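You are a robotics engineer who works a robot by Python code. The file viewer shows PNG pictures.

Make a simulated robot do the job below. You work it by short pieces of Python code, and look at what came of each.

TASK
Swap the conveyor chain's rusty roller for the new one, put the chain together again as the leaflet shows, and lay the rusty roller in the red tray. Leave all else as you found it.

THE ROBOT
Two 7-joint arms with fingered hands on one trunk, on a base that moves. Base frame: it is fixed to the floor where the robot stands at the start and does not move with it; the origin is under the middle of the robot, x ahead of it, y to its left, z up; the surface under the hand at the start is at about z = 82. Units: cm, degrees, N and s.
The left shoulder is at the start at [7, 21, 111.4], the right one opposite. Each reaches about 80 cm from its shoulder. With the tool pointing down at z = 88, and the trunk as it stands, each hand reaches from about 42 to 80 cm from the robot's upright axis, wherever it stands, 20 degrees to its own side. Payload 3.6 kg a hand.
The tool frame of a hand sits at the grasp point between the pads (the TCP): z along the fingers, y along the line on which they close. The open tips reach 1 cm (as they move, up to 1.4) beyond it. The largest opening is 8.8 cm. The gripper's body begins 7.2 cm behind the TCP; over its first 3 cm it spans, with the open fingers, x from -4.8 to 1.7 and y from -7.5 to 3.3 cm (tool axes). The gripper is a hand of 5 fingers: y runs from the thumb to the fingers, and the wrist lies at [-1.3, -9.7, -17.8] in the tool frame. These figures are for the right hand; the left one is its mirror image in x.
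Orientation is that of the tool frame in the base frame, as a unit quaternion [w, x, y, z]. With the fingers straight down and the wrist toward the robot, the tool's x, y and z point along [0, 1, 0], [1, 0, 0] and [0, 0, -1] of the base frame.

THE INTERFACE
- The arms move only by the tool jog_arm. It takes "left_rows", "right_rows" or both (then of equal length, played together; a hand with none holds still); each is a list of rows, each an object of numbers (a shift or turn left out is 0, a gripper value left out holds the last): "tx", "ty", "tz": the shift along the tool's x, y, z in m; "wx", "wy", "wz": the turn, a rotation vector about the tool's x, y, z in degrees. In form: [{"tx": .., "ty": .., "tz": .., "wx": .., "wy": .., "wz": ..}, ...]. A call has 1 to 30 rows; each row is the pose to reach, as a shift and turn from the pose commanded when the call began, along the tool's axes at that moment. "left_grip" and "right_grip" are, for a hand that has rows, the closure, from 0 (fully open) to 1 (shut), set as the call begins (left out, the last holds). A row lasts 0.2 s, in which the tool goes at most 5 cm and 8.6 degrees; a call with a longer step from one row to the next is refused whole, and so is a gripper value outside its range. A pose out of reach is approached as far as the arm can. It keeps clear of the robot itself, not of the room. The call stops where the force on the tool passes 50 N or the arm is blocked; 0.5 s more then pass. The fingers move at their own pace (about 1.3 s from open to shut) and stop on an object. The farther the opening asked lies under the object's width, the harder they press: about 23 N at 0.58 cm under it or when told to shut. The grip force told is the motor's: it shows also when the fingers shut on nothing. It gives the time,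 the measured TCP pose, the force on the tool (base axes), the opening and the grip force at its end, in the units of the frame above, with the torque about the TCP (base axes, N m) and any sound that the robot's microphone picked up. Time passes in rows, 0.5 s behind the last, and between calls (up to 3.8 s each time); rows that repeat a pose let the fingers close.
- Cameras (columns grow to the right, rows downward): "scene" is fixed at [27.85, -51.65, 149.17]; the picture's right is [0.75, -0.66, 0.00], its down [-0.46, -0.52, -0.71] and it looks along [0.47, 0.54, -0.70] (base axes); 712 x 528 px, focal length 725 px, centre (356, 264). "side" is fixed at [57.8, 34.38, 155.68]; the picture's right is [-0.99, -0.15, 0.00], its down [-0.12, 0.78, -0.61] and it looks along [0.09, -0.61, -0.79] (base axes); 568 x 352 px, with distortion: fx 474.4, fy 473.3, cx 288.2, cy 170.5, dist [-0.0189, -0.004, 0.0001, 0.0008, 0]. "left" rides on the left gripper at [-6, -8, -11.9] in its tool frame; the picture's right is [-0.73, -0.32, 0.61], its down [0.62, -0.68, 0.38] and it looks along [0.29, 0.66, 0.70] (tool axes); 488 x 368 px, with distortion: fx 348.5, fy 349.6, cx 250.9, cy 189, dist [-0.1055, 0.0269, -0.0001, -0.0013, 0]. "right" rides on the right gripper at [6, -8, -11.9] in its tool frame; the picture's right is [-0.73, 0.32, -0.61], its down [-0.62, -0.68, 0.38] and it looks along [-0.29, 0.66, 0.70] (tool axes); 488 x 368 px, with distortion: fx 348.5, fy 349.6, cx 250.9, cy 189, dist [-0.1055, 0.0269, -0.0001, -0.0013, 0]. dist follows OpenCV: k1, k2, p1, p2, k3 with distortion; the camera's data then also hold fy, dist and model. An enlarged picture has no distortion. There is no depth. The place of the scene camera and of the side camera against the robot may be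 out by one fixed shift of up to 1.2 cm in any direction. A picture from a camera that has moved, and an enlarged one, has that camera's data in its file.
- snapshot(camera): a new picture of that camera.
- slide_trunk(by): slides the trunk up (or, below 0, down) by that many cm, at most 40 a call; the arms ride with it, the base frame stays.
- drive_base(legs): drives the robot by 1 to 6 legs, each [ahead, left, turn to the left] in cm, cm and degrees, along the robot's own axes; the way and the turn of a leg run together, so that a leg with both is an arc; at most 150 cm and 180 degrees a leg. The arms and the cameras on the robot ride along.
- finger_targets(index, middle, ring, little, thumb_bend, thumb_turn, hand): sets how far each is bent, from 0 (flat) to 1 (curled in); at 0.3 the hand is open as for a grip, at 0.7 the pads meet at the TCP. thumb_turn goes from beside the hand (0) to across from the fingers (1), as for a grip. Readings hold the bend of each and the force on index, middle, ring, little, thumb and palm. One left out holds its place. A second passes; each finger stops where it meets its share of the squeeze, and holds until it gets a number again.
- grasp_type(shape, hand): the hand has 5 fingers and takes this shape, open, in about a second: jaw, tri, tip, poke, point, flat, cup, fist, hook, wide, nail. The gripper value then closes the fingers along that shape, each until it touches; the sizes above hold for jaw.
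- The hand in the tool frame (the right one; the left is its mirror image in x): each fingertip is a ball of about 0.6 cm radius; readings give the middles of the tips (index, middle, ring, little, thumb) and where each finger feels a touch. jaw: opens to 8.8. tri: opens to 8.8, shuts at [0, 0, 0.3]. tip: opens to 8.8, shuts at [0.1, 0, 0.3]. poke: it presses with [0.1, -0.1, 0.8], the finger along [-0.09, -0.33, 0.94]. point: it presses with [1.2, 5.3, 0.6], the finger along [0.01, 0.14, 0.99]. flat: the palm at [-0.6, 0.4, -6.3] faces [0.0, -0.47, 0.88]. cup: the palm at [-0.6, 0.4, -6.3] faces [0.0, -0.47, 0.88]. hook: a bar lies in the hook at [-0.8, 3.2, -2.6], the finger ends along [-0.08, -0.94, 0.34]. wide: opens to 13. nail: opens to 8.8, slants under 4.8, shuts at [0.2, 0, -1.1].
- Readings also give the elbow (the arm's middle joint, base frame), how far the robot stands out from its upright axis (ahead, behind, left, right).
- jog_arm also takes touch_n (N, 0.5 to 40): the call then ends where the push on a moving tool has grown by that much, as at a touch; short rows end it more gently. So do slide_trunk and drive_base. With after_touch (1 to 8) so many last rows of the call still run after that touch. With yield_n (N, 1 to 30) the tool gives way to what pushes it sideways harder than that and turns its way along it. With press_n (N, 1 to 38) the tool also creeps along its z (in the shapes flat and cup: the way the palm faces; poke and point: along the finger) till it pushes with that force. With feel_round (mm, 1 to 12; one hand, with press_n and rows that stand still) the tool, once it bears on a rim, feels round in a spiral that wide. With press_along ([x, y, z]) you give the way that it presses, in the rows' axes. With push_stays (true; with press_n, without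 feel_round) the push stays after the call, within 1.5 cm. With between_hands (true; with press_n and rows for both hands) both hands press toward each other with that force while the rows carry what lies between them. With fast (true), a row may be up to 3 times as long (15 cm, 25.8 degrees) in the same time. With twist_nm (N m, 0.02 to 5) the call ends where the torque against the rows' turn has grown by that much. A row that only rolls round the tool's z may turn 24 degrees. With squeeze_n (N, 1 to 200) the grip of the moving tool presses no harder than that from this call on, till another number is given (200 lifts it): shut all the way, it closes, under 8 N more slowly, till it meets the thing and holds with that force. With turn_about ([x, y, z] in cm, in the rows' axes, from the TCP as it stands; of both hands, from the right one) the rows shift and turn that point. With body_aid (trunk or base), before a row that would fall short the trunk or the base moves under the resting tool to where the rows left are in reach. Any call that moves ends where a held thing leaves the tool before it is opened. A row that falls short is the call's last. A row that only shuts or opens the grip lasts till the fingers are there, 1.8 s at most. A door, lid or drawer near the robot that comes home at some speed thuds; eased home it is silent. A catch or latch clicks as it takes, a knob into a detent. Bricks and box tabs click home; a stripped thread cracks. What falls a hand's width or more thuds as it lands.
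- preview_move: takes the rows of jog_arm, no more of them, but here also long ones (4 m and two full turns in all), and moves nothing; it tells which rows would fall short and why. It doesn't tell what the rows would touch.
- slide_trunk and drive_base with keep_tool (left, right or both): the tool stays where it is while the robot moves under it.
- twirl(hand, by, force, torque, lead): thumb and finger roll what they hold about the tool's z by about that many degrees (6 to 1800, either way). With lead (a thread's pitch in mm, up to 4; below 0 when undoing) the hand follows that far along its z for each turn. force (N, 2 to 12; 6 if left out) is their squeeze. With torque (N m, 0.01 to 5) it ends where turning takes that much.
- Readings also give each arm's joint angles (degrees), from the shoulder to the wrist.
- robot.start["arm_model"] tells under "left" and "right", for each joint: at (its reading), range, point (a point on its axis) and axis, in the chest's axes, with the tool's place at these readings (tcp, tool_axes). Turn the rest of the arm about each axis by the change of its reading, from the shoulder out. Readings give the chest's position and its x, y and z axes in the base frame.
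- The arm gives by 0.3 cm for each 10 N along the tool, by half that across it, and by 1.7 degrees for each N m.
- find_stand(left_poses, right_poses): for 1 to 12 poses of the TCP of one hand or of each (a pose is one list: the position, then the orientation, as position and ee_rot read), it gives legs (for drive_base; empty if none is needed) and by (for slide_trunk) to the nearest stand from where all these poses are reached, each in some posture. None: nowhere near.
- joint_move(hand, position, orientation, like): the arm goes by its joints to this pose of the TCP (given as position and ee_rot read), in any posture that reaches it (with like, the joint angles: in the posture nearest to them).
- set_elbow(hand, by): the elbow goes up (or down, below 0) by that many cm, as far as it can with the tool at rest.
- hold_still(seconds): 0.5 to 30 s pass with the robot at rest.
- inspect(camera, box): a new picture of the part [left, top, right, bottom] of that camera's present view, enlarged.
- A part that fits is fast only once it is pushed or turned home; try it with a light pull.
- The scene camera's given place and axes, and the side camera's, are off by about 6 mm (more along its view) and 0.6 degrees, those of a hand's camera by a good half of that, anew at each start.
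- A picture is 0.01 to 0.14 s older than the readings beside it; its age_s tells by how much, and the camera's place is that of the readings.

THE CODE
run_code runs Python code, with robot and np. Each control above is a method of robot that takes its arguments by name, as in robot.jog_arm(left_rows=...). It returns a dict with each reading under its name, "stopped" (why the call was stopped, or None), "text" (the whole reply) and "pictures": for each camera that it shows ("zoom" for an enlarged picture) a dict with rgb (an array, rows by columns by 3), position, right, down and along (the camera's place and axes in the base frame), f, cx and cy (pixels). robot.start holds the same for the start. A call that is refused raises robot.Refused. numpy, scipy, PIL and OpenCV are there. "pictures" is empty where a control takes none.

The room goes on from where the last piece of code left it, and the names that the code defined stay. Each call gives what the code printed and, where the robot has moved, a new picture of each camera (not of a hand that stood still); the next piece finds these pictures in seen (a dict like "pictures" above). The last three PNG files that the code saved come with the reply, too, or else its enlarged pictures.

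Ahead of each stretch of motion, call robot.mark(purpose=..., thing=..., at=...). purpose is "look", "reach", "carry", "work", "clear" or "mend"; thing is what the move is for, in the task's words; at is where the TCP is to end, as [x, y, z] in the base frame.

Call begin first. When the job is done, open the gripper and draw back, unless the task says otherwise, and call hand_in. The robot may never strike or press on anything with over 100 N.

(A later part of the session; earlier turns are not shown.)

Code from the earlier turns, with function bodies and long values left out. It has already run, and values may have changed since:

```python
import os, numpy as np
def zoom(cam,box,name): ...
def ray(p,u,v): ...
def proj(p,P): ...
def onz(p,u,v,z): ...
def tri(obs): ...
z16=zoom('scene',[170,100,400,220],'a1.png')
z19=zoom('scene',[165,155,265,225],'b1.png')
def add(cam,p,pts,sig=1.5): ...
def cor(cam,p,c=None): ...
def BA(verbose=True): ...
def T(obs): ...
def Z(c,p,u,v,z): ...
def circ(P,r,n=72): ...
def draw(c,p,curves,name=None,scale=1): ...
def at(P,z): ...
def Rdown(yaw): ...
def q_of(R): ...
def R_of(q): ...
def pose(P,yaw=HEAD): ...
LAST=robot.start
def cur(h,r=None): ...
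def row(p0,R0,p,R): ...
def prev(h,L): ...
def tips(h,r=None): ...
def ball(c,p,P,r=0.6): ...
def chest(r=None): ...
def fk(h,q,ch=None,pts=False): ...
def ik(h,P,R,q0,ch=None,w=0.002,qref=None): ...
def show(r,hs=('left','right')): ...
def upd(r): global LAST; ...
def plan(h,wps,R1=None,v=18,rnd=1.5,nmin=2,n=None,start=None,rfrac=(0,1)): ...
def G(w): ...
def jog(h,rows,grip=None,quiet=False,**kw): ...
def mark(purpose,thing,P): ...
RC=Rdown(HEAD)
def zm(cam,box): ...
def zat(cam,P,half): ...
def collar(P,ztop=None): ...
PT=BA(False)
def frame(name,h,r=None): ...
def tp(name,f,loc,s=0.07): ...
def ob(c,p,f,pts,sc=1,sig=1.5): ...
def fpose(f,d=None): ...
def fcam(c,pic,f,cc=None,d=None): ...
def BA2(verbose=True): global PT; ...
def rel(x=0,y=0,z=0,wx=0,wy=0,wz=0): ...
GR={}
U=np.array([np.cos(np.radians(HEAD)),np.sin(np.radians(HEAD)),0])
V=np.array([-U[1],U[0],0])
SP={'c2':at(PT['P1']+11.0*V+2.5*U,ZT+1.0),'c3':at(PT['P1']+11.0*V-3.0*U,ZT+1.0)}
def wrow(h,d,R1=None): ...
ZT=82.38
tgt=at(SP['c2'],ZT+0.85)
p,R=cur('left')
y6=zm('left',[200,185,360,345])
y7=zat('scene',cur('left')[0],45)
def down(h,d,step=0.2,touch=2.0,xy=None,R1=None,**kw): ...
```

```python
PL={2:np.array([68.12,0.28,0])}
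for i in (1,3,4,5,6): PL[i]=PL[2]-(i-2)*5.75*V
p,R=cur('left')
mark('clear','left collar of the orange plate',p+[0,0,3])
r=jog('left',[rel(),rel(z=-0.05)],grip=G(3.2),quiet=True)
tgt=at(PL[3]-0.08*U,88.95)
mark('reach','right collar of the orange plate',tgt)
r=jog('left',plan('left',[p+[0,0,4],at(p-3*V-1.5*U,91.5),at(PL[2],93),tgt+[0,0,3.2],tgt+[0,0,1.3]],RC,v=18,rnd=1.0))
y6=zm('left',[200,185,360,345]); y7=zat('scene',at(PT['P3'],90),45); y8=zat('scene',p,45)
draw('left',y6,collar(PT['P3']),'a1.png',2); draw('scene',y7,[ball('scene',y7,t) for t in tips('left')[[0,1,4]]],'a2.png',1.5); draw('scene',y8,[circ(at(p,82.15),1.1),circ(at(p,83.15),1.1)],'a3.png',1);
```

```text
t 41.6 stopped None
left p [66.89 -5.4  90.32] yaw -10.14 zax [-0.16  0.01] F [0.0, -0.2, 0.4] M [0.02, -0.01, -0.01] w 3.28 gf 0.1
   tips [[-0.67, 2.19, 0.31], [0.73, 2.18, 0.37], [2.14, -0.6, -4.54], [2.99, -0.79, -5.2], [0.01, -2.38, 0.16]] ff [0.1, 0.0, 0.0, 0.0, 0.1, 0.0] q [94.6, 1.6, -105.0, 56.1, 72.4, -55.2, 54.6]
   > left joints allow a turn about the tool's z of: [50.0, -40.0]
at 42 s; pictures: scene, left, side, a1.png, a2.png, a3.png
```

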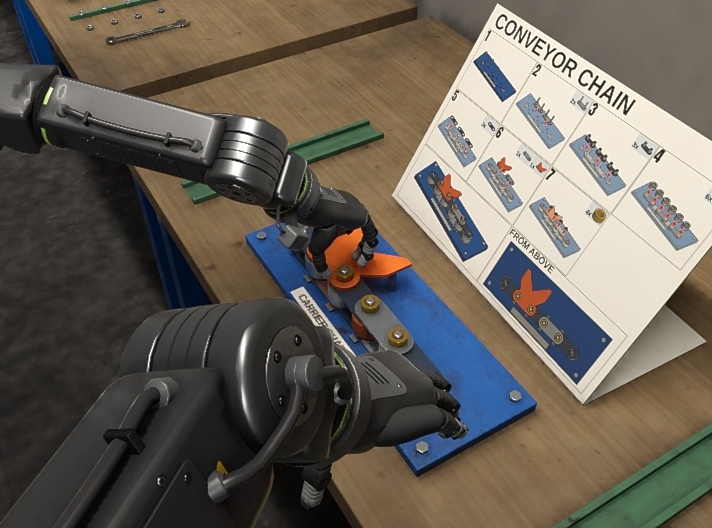

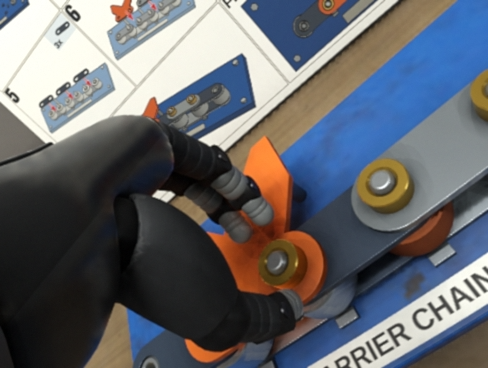

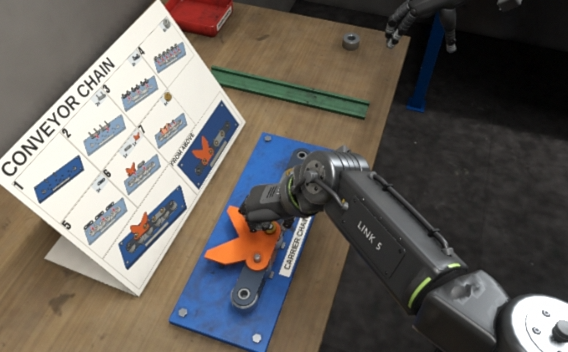

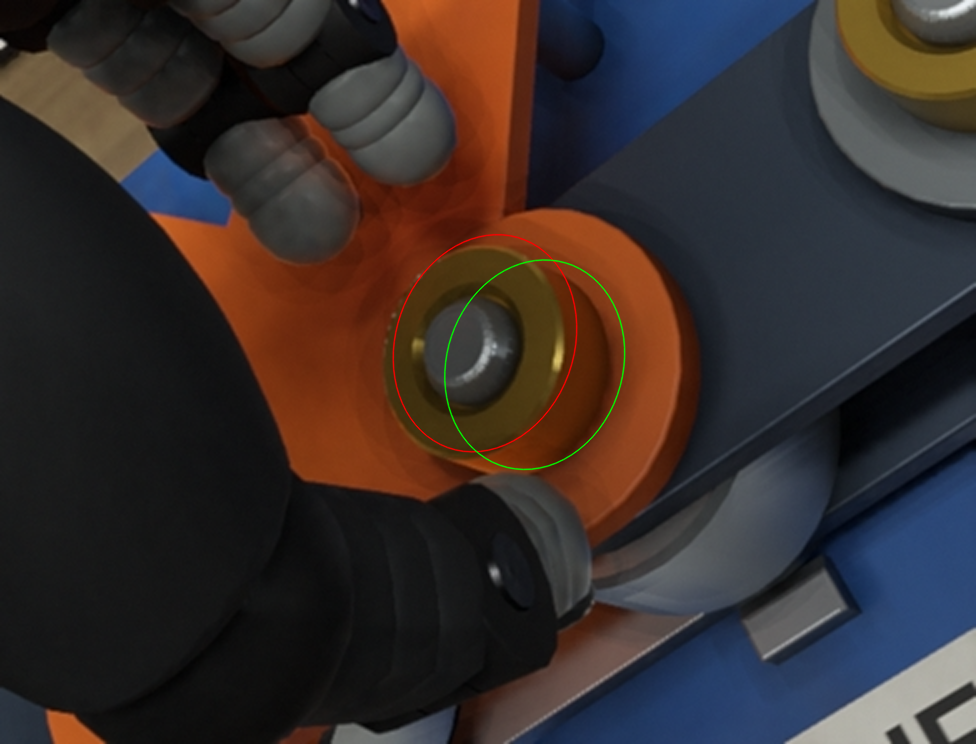

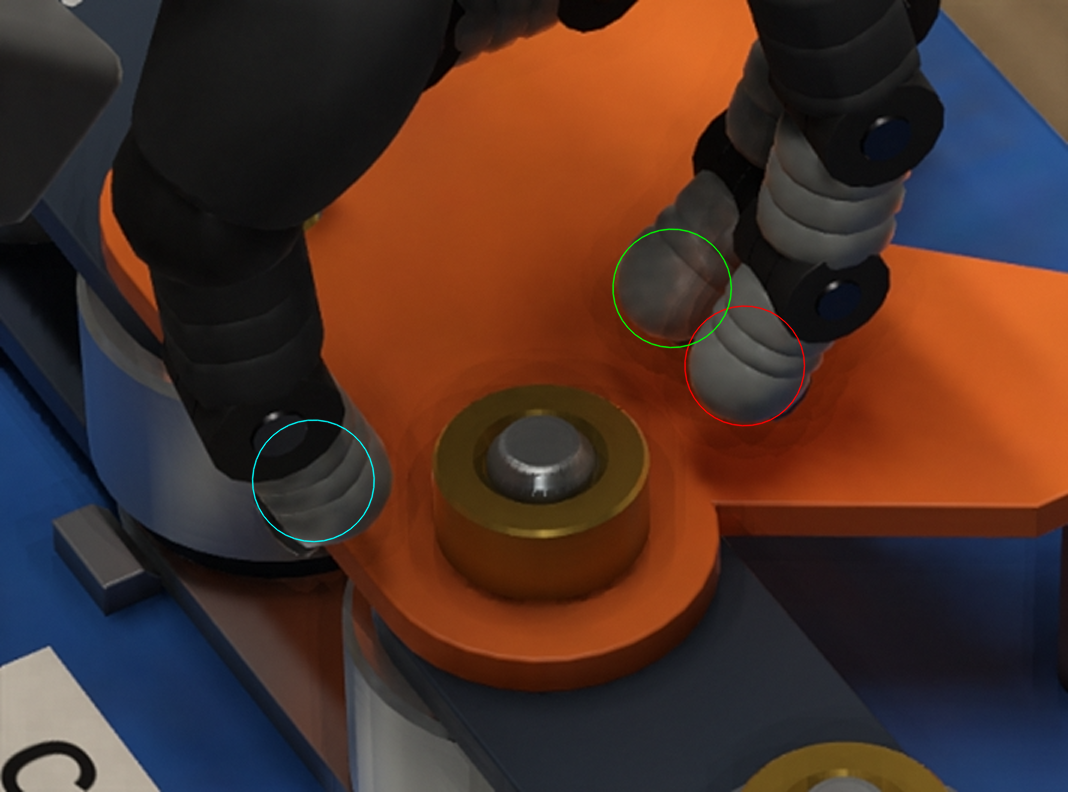

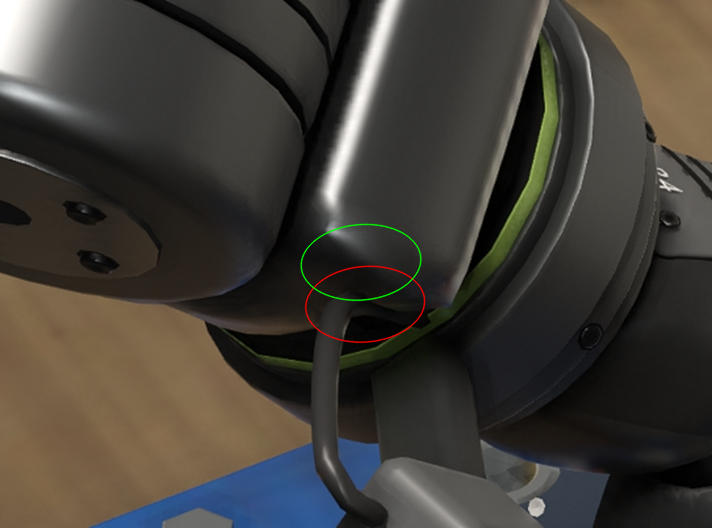

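```python
tgt=np.array([67.02,-5.35,88.93])
r=jog('left',plan('left',[tgt],RC,v=4,nmin=3),grip=G(3.0))
```

```text
t 42.6 stopped None
left p [66.9  -5.28 88.94] yaw -10.14 zax [-0.16  0.01] F [-0.6, -1.0, 0.3] M [0.0, -0.03, 0.03] w 3.13 gf 0.0
   tips [[-0.78, 2.06, 0.34], [0.74, 2.09, 0.28], [2.1, -0.58, -4.62], [2.99, -0.79, -5.2], [0.0, -2.19, 0.17]] ff [0.9, 0.2, 0.0, 0.0, 0.0, 0.1] q [93.1, 1.2, -105.2, 55.1, 71.5, -54.2, 54.7]
   > left_touch: [[-0.85, 2.17, 1.03], -, -, -, -]
   > left joints allow a turn about the tool's z of: [50.0, -40.0]
at 43 s; pictures: scene, left, side
```

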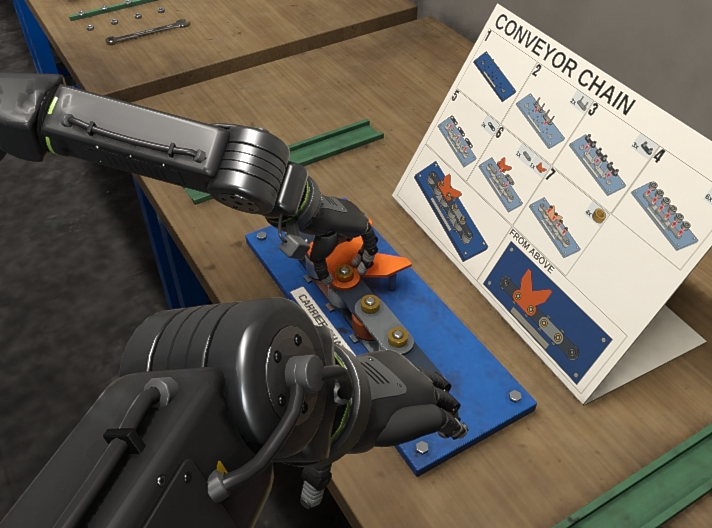

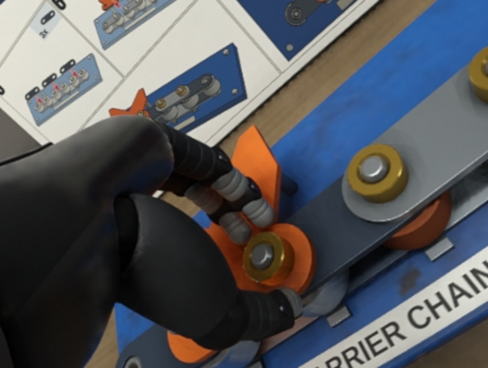

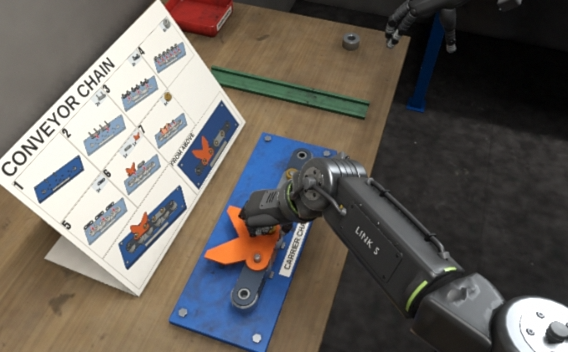

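```python
r=jog('left',[rel(y=0.05,z=-0.06)]*5,grip=1.0,squeeze_n=21)
GR['c3_pick']=cur('left')
if r['left_gripper_width']>1.0 and r['left_grasp_force']>12:
    mark('work','right collar of the orange plate',cur('left')[0]+[0,0,1.6])
    r=jog('left',[wrow('left',[0,0,z]) for z in (0.3,0.65,1.0,1.35,1.7)],touch_n=16)
y6=zm('left',[200,185,360,345]); y7=zat('scene',at(PT['P3'],90),45)
draw('left',y6,[],'a1.png',2); draw('scene',y7,[],'a2.png',1.5);
```

```text
t 44.8 stopped None
left p [67.05 -5.36 89.11] yaw -10.14 zax [-0.16  0.01] F [-0.2, -0.5, -0.1] M [0.05, 0.0, -0.01] w 1.34 gf 14.8
   tips [[-0.71, 1.16, 0.28], [0.8, 1.25, 0.26], [2.14, -0.53, -5.24], [3.0, -0.54, -5.87], [-0.12, -1.41, 0.19]] ff [7.3, 7.7, 0.0, 0.1, 13.8, 0.1] q [93.1, 1.1, -105.2, 54.9, 71.5, -54.2, 54.6]
   > left_mean force: [0.19, -1.36, 0.13]
   > left_touch: [[-0.59, 0.8, 0.28], [0.66, 0.93, 0.26], -, -, [-0.09, -1.1, 0.18]]
   > right_mean force: [0.1, -0.1, 0.07]
   > left joints allow a turn about the tool's z of: [50.0, -40.0]
t 46.4 stopped None
left p [67.14 -5.37 90.67] yaw -10.14 zax [-0.15  0.18] F [-0.2, 0.0, -1.3] M [0.01, -0.03, -0.02] w 1.26 gf 14.6
   tips [[-0.71, 1.06, 0.32], [0.73, 1.27, 0.46], [2.06, -0.36, -5.49], [3.18, -0.53, -5.98], [0.2, -1.41, 0.28]] ff [6.1, 8.9, 0.0, 0.0, 13.2, 0.1] q [94.5, 1.4, -104.0, 55.4, 72.3, -55.8, 53.7]
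   > left_touch: [[-0.52, 0.66, 0.35], [0.57, 0.87, 0.51], -, -, [0.37, -1.02, 0.21]]
   > left joints allow a turn about the tool's z of: [50.0, -40.0]
   > heard: pop
at 46 s; pictures: scene, left, side, a1.png, a2.png
```

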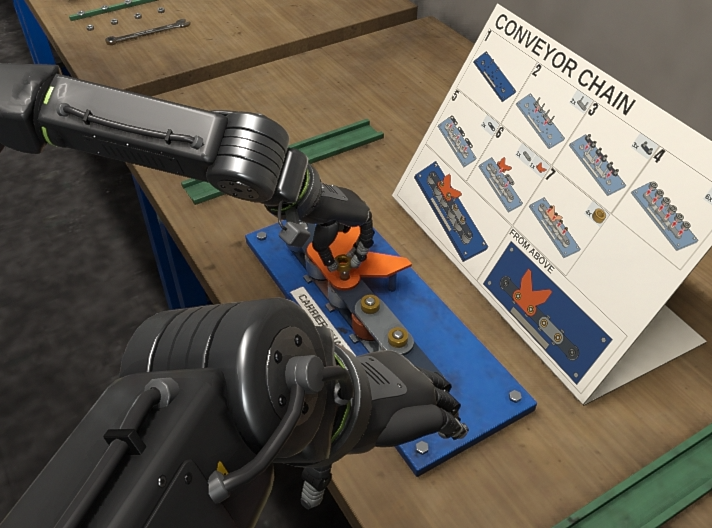

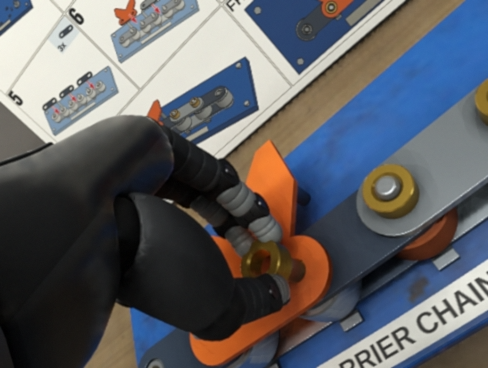

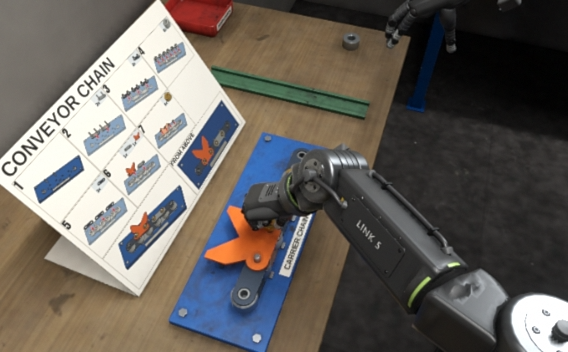

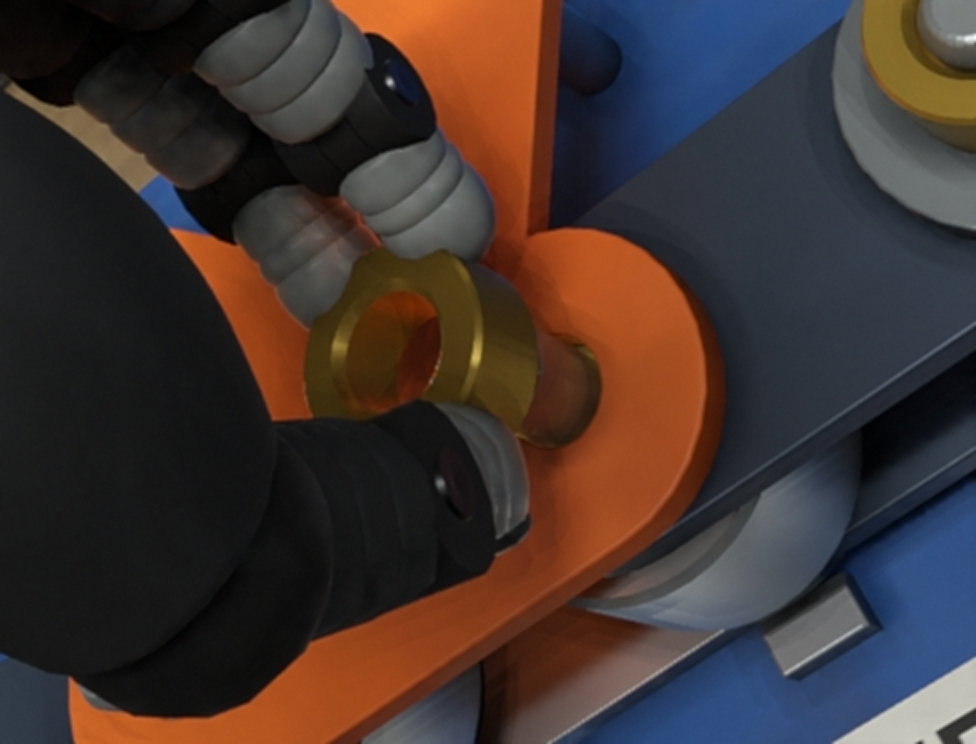

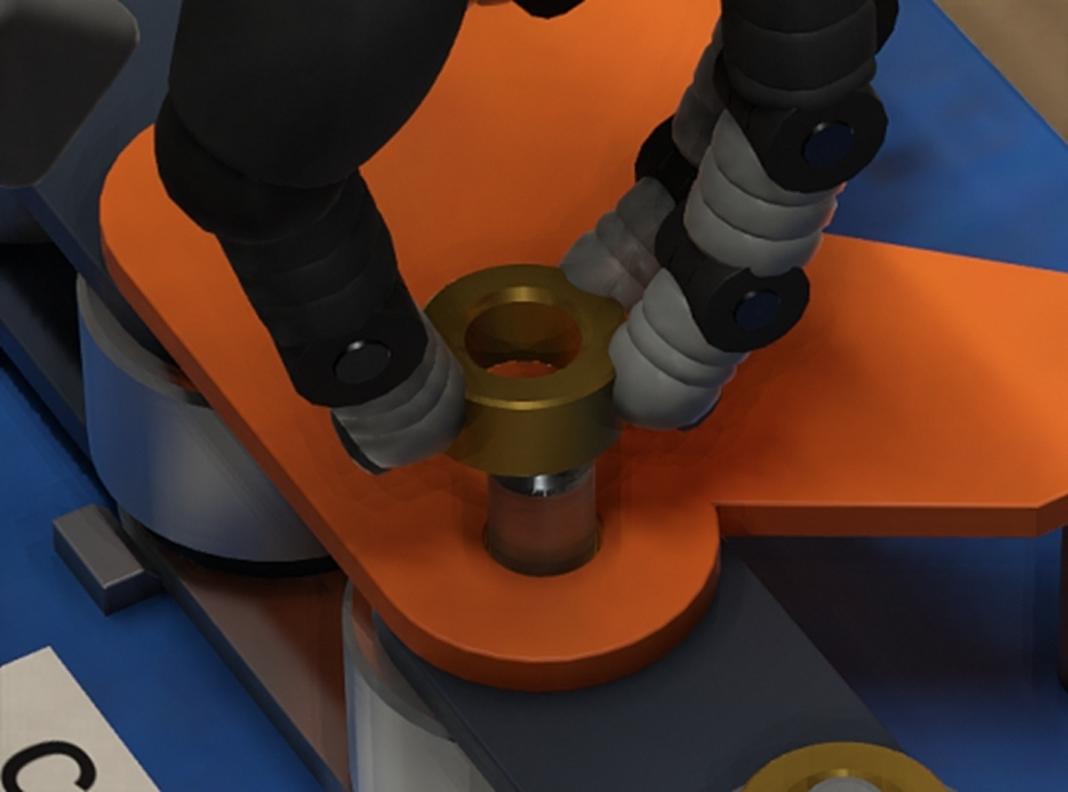

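```python
ZT=82.15
tgt=at(SP['c3'],ZT+0.95)
mark('carry','right collar of the orange plate',tgt)
p,R=cur('left')
r=jog('left',plan('left',[at(p,92.7),at(PL[1]+4*V-1.5*U,92.2),tgt+[0,-0.5,5],tgt+[0,0,0.7]],RC,v=20,rnd=1.2),squeeze_n=9,quiet=True)
r=down('left',1.2,0.2)
GR['c3_set']=cur('left')
y6=zm('left',[200,150,400,345]); y7=zat('scene',cur('left')[0],45)
draw('left',y6,[],'a1.png',2); draw('scene',y7,[],'a2.png',1.5);
```

```text
t 50.9 stopped stopped in row 6 (left hand): the force on the tool changed by as much as was asked; the commanded pose now lies on the row's line, as far along as the tool got
left p [68.06 17.36 83.05] yaw -10.30 zax [-0.16  0.01] F [-0.4, -1.8, 0.2] M [-0.02, -0.02, -0.02] w 1.39 gf 7.0
   tips [[-0.69, 1.09, 0.38], [0.67, 1.21, 0.38], [2.06, -0.36, -5.49], [3.18, -0.53, -5.98], [0.03, -1.49, 0.25]] ff [2.9, 4.1, 0.0, 0.1, 5.9, 0.1] q [87.2, 31.9, -105.5, 69.2, 69.9, -41.8, 40.5]
   > left_touch: [[-0.55, 0.69, 0.37], [0.59, 0.94, 0.25], -, -, [0.15, -1.14, 0.19]]
   > left joints allow a turn about the tool's z of: [60.0, -80.0]
   > stopped in row 6 (left hand): the force on the tool changed by as much as was asked; the commanded pose now lies on the row's line, as far along as the tool got
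at 51 s; pictures: scene, left, side, a1.png, a2.png
```

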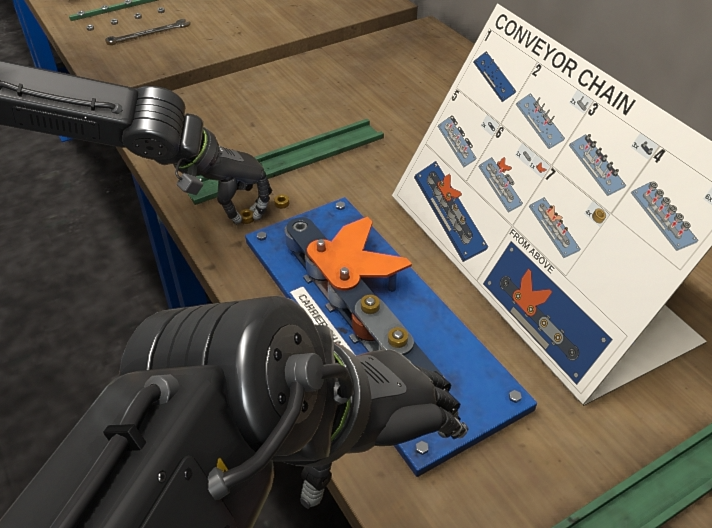

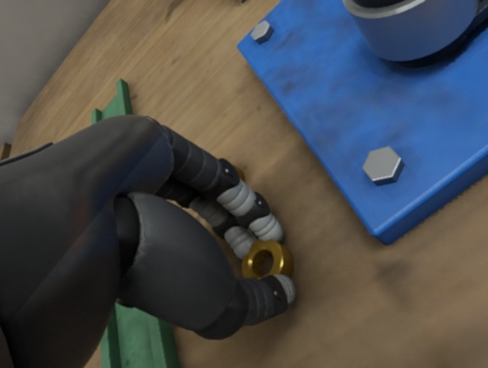

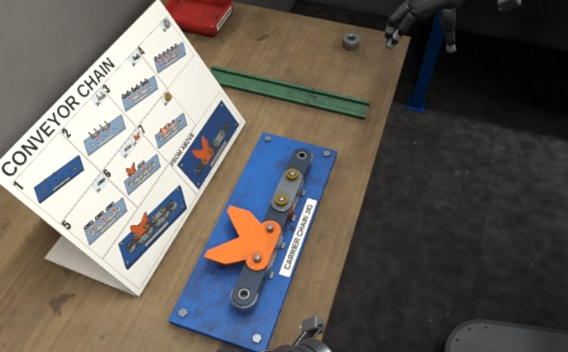

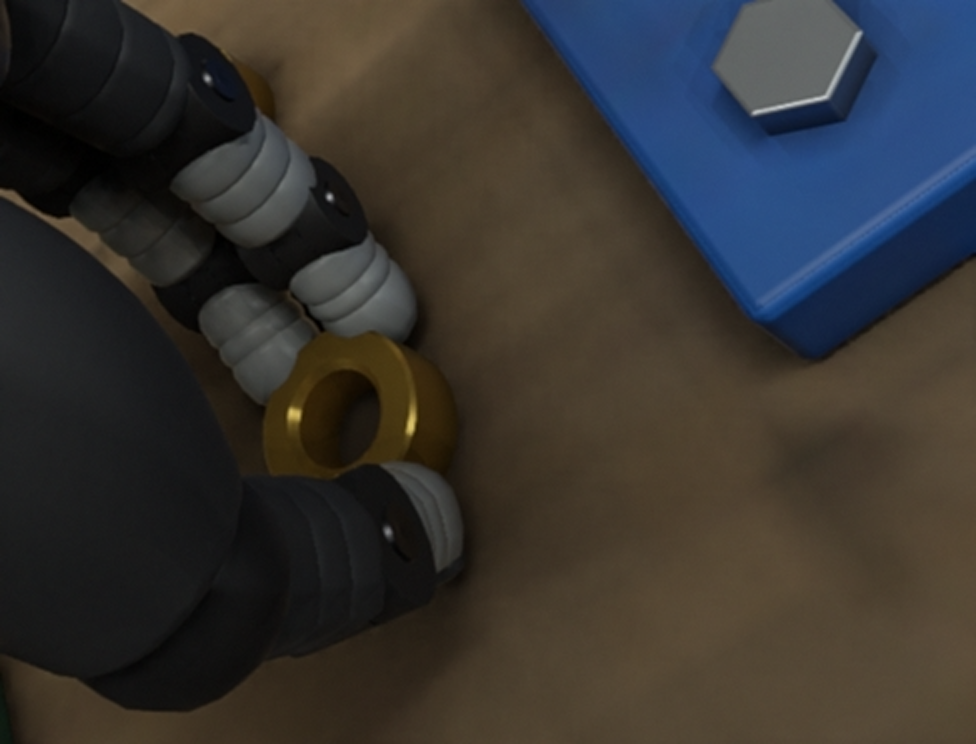

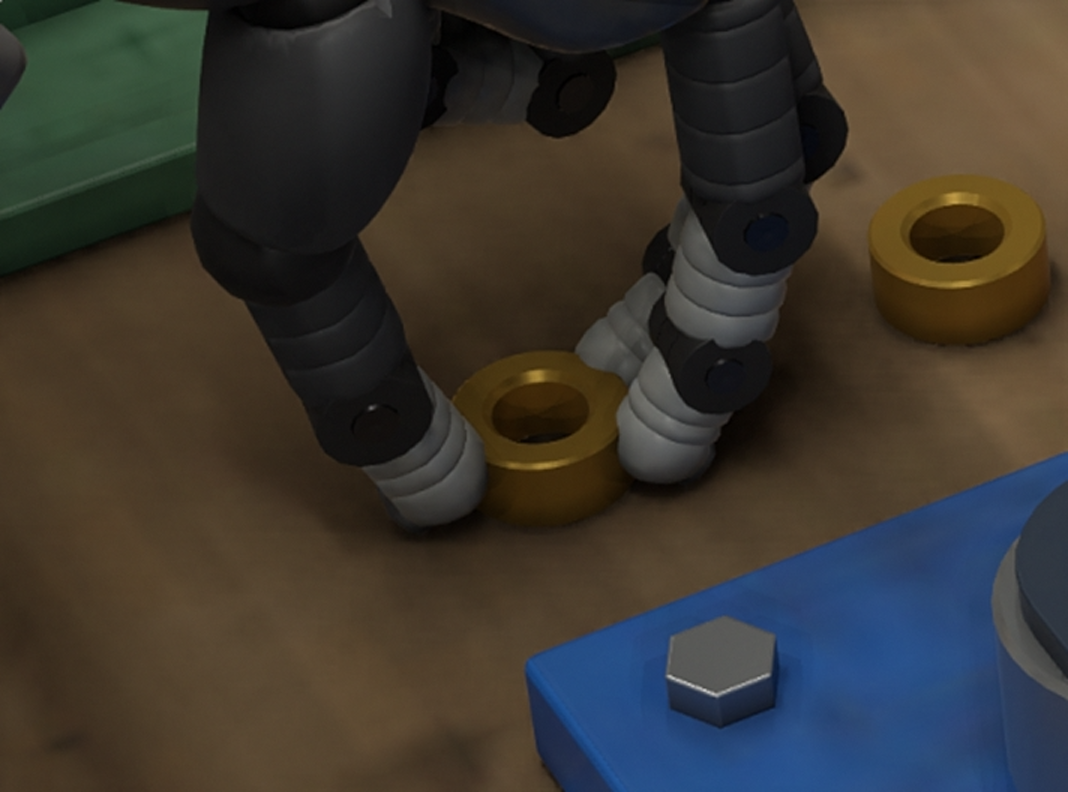

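```python
PL={2:np.array([68.05,0.27,0])}
for i in (1,3,4,5,6): PL[i]=PL[2]-(i-2)*5.75*V
M23=(PL[2]+PL[3])/2
p,R=cur('left')
mark('clear','right collar of the orange plate',p+[0,0,3])
r=jog('left',[rel(),rel(z=-0.05)],grip=G(3.2),quiet=True,squeeze_n=200)
r=jog('left',plan('left',[p+[0,0,2.0]],RC,v=12),quiet=True) if False else r
tgt=at(M23+1.68*U,87.87)
mark('reach','orange outer plate',tgt)
rows=plan('left',[p+[0,0,4.5],at(p-3*V+0.5*U,91.5),at(PL[2]+1.5*U,92.7),tgt+[0,0,4.0],tgt+[0,0,2.3]],RC,v=18,rnd=1.0)
# the fingers stay narrow till they are above the collars, then open on the way
k=3; r=jog('left',rows[:k],quiet=True)
r=jog('left',plan('left',[at(p-3*V+0.5*U,91.5),at(PL[2]+1.5*U,92.7),tgt+[0,0,4.0],tgt+[0,0,2.3]],RC,v=18,rnd=1.0),grip=G(8.0))
y6=zm('left',[170,100,460,368]); y7=zat('scene',at(M23+1.7*U,89),70)
tl=tips('left')[[0,1,4]]
draw('left',y6,[PT['P2'],PT['P3'],PT['Onotch']]+[ball('left',y6,at(t,87.7)) for t in tl],'a1.png',2); draw('scene',y7,[ball('scene',y7,t) for t in tl]+[ball('scene',y7,at(t,87.7)) for t in tl],'a2.png',1.5);
```

```text
t 56.3 stopped None
left p [69.06 -2.68 90.32] yaw -10.14 zax [-0.09 -0.07] F [-0.1, -0.2, -0.6] M [0.01, -0.04, 0.02] w 8.01 gf 0.1
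   tips [[-0.68, 4.53, 0.38], [0.7, 4.66, 0.4], [2.16, -0.56, -4.69], [2.98, -0.6, -5.13], [0.03, -4.67, 0.21]] ff [0.0, 0.1, 0.0, 0.1, 0.1, 0.1] q [91.7, 2.9, -101.7, 51.0, 72.0, -54.0, 47.8]
   > left joints allow a turn about the tool's z of: [40.0, -40.0]
at 56 s; pictures: scene, left, side, a1.png, a2.png
```

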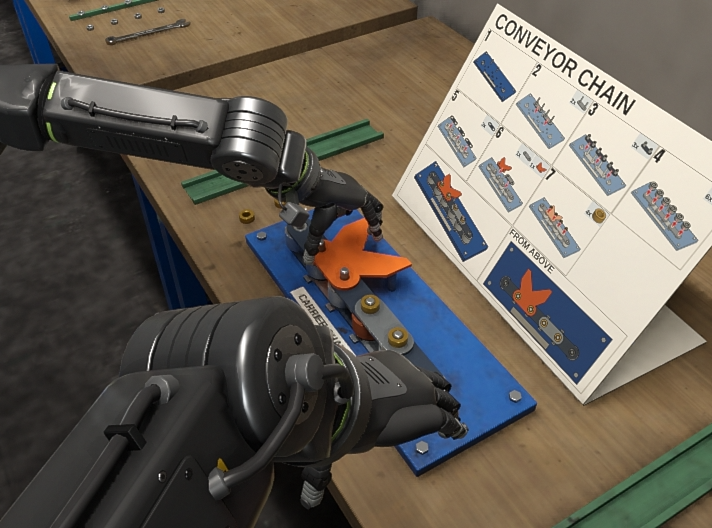

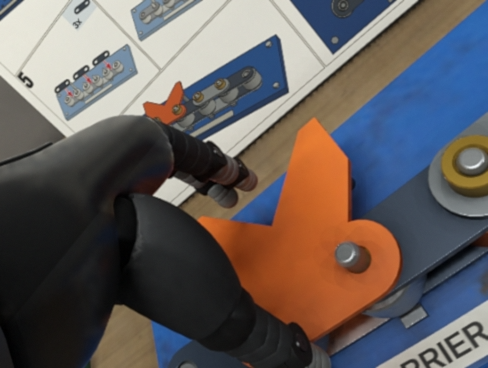

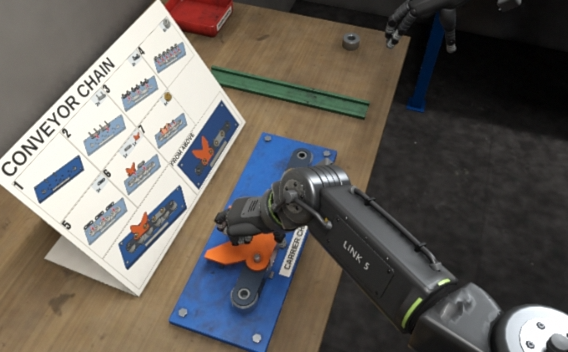

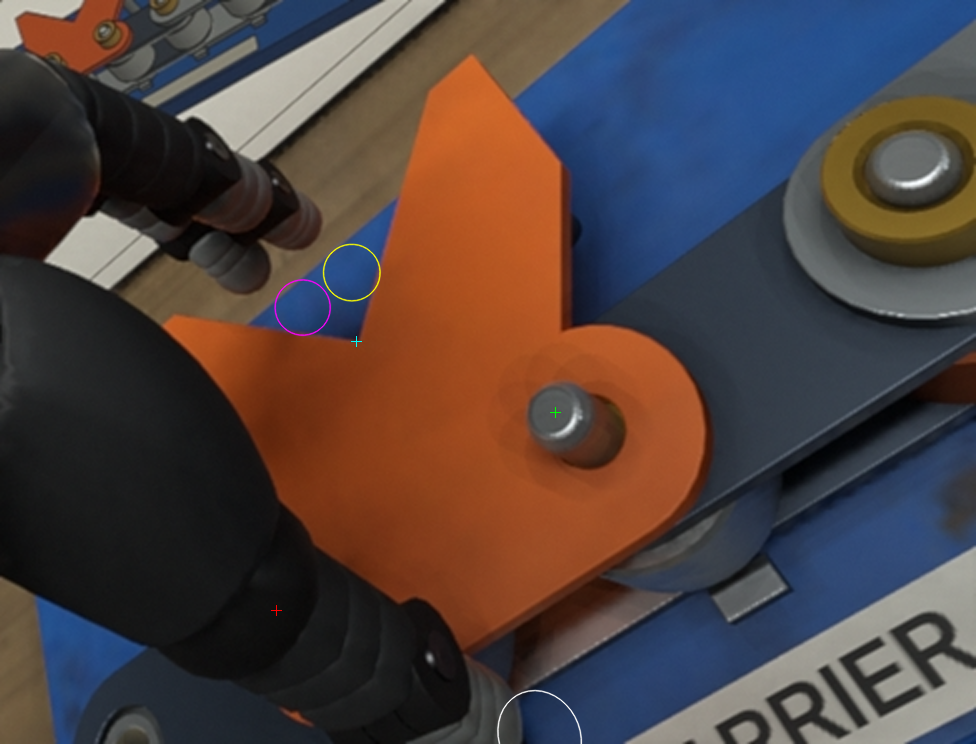

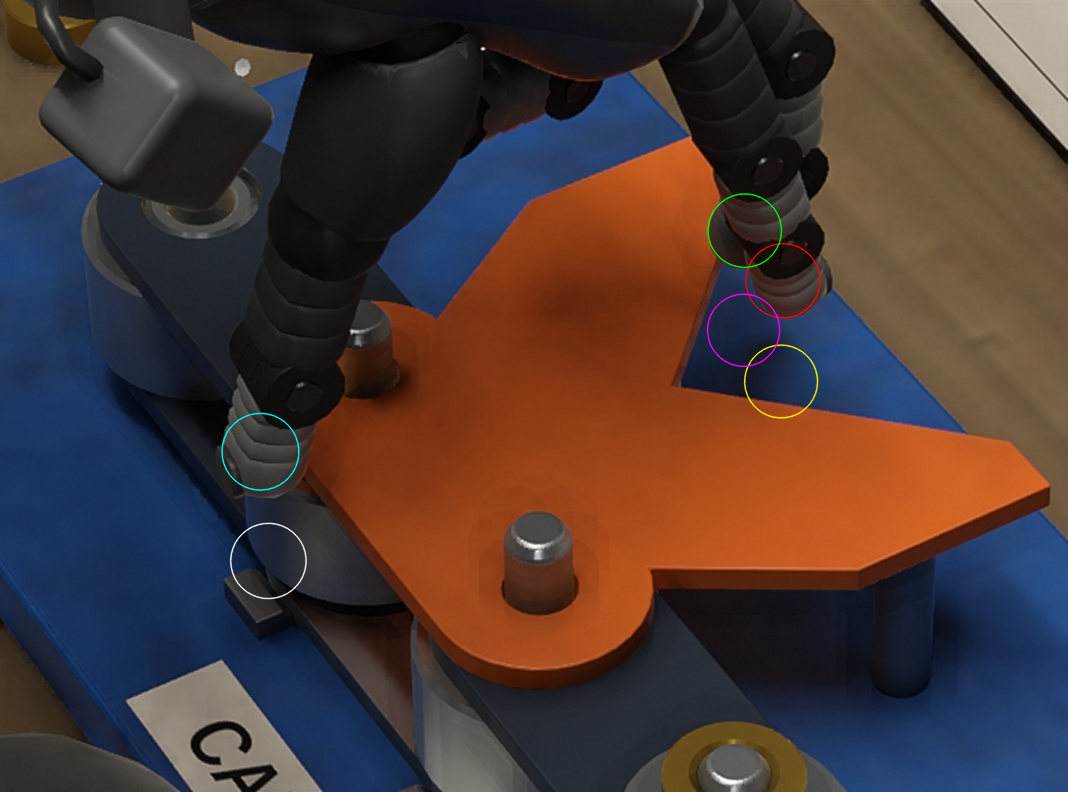

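```python
tgt=np.array([69.22,-2.87,87.95])
r=jog('left',plan('left',[tgt+[0,0,1.3],tgt],RC,v=6,rnd=0.3))
r=jog('left',[rel()]*4,grip=1.0,squeeze_n=11)
y6=zm('left',[170,100,460,368]); y7=zat('scene',at(M23+1.7*U,89),70)
draw('left',y6,[],'a1.png',2); draw('scene',y7,[],'a2.png',1.5);
```

```text
t 57.5 stopped None
left p [69.39 -2.88 87.85] yaw -9.66 zax [0.26 0.22] F [-0.4, -0.4, -0.1] M [0.04, 0.0, 0.01] w 8.01 gf 0.1
   tips [[-0.68, 4.53, 0.38], [0.7, 4.66, 0.4], [2.16, -0.56, -4.69], [2.98, -0.6, -5.13], [0.03, -4.67, 0.21]] ff [0.0, 0.0, 0.0, 0.0, 0.1, 0.0] q [89.0, 1.3, -102.3, 48.2, 70.0, -52.1, 48.3]
   > left joints allow a turn about the tool's z of: [40.0, -40.0]
t 59.5 stopped None
left p [69.38 -2.86 87.84] yaw -9.66 zax [0.26 0.22] F [0.0, -0.5, -0.4] M [0.02, 0.0, 0.01] w 6.69 gf 11.7
   tips [[-0.59, 3.63, 0.4], [0.75, 3.6, 0.21], [2.12, -0.43, -5.3], [2.99, -0.73, -5.79], [-0.04, -3.97, 0.32]] ff [4.6, 4.6, 0.0, 0.0, 9.0, 0.1] q [89.0, 1.5, -102.3, 48.5, 69.9, -52.0, 48.5]
   > left_mean force: [-0.02, 0.05, -0.23]
   > left_touch: [[-0.9, 3.25, 0.27], [1.06, 3.24, 0.3], -, -, [0.01, -3.57, 0.1]]
   > right_mean force: [0.06, -0.18, -0.04]
   > left joints allow a turn about the tool's z of: [40.0, -40.0]
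at 60 s; pictures: scene, left, side, a1.png, a2.png
```

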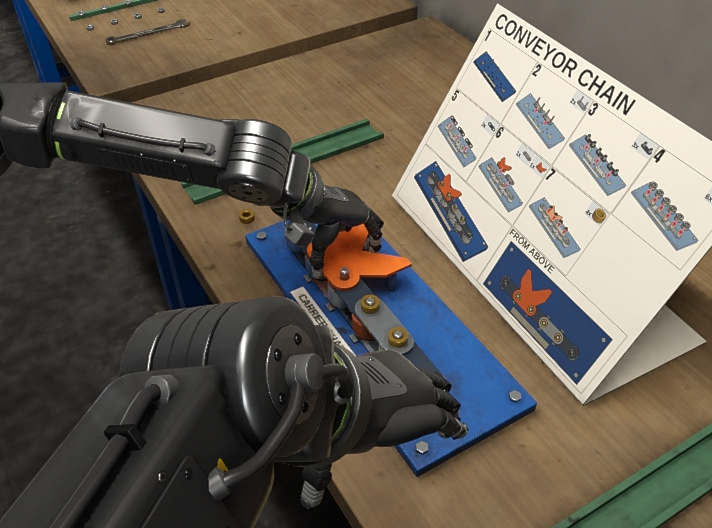

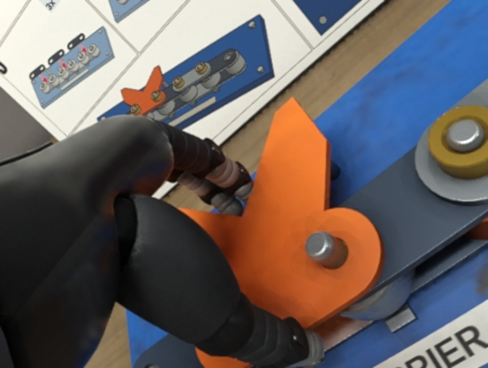

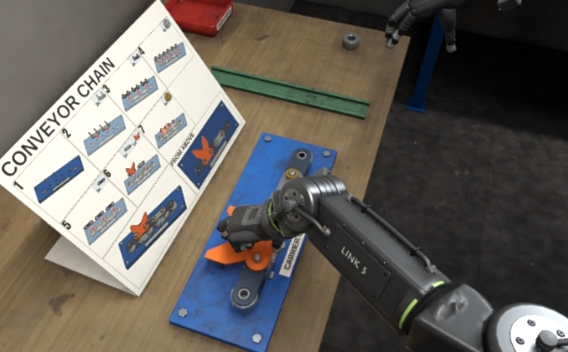

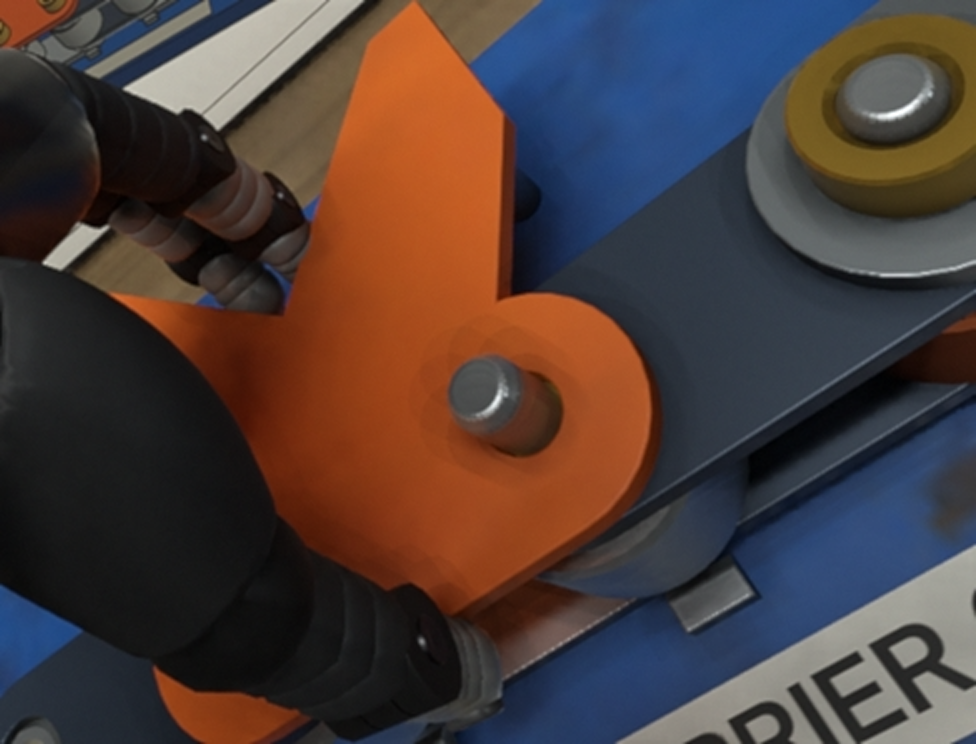

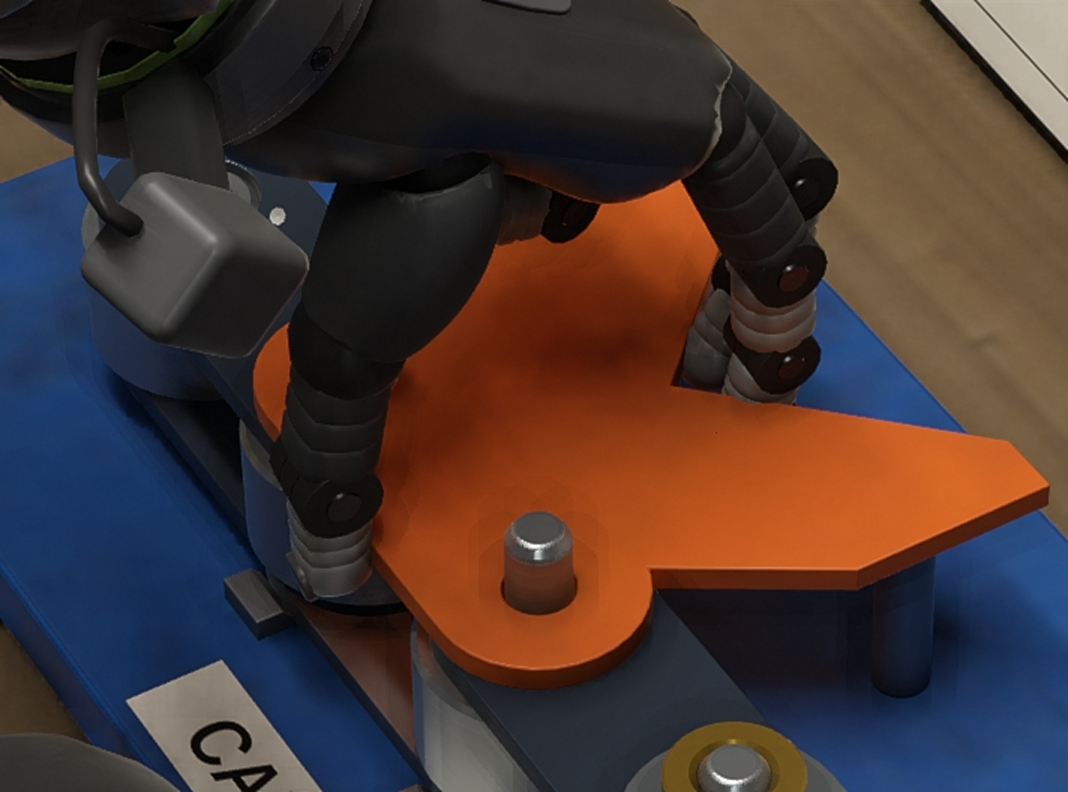

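```python
REF={}
GR['o_pick']=cur('left'); REF['o_pick']=(y6,LAST)
# left rail: rib tops
for zr in (83.0,83.3):
    a=Z('scene',z19,115,206,zr); d=Z('scene',z19,205,337,zr); a2=Z('scene',z16,612,136,zr); d2=Z('scene',z16,662,181,zr)
    print(zr,(a+d)/2,(a2+d2)/2,np.linalg.norm(a-d))
mark('carry','orange outer plate',[70,25.9,83.2])
r=jog('left',[wrow('left',[0,0,z]) for z in (0.2,0.55,1.0,1.5,2.0,2.5,2.9)],touch_n=7)
y6=zm('left',[170,100,460,368]); y7=zat('scene',at(M23+1.7*U,89),70)
draw('left',y6,[],'a1.png',2); draw('scene',y7,[],'a2.png',1.5);
```

```text
83.0 [64.48 27.52 83.  ] [96.79 21.71 83.  ] 5.083480681730391
83.3 [64.32 27.16 83.3 ] [96.48 21.38 83.3 ] 5.06070127638702
t 61.4 stopped None
left p [69.38 -2.88 90.72] yaw -9.49 zax [0.17 0.15] F [0.0, -0.8, -3.4] M [-0.02, 0.02, 0.0] w 6.71 gf 11.0
   tips [[-0.7, 3.6, 0.39], [0.75, 3.6, 0.21], [2.09, -0.4, -5.52], [3.16, -0.5, -5.89], [-0.04, -3.97, 0.32]] ff [4.7, 4.9, 0.0, 0.1, 8.5, 0.0] q [91.5, 2.3, -100.5, 50.0, 71.0, -54.9, 47.5]
   > left_touch: [[-0.95, 3.39, 0.34], [0.92, 3.26, 0.32], -, -, [-0.01, -3.59, 0.04]]
   > left joints allow a turn about the tool's z of: [40.0, -40.0]
at 61 s; pictures: scene, left, side, a1.png, a2.png
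```

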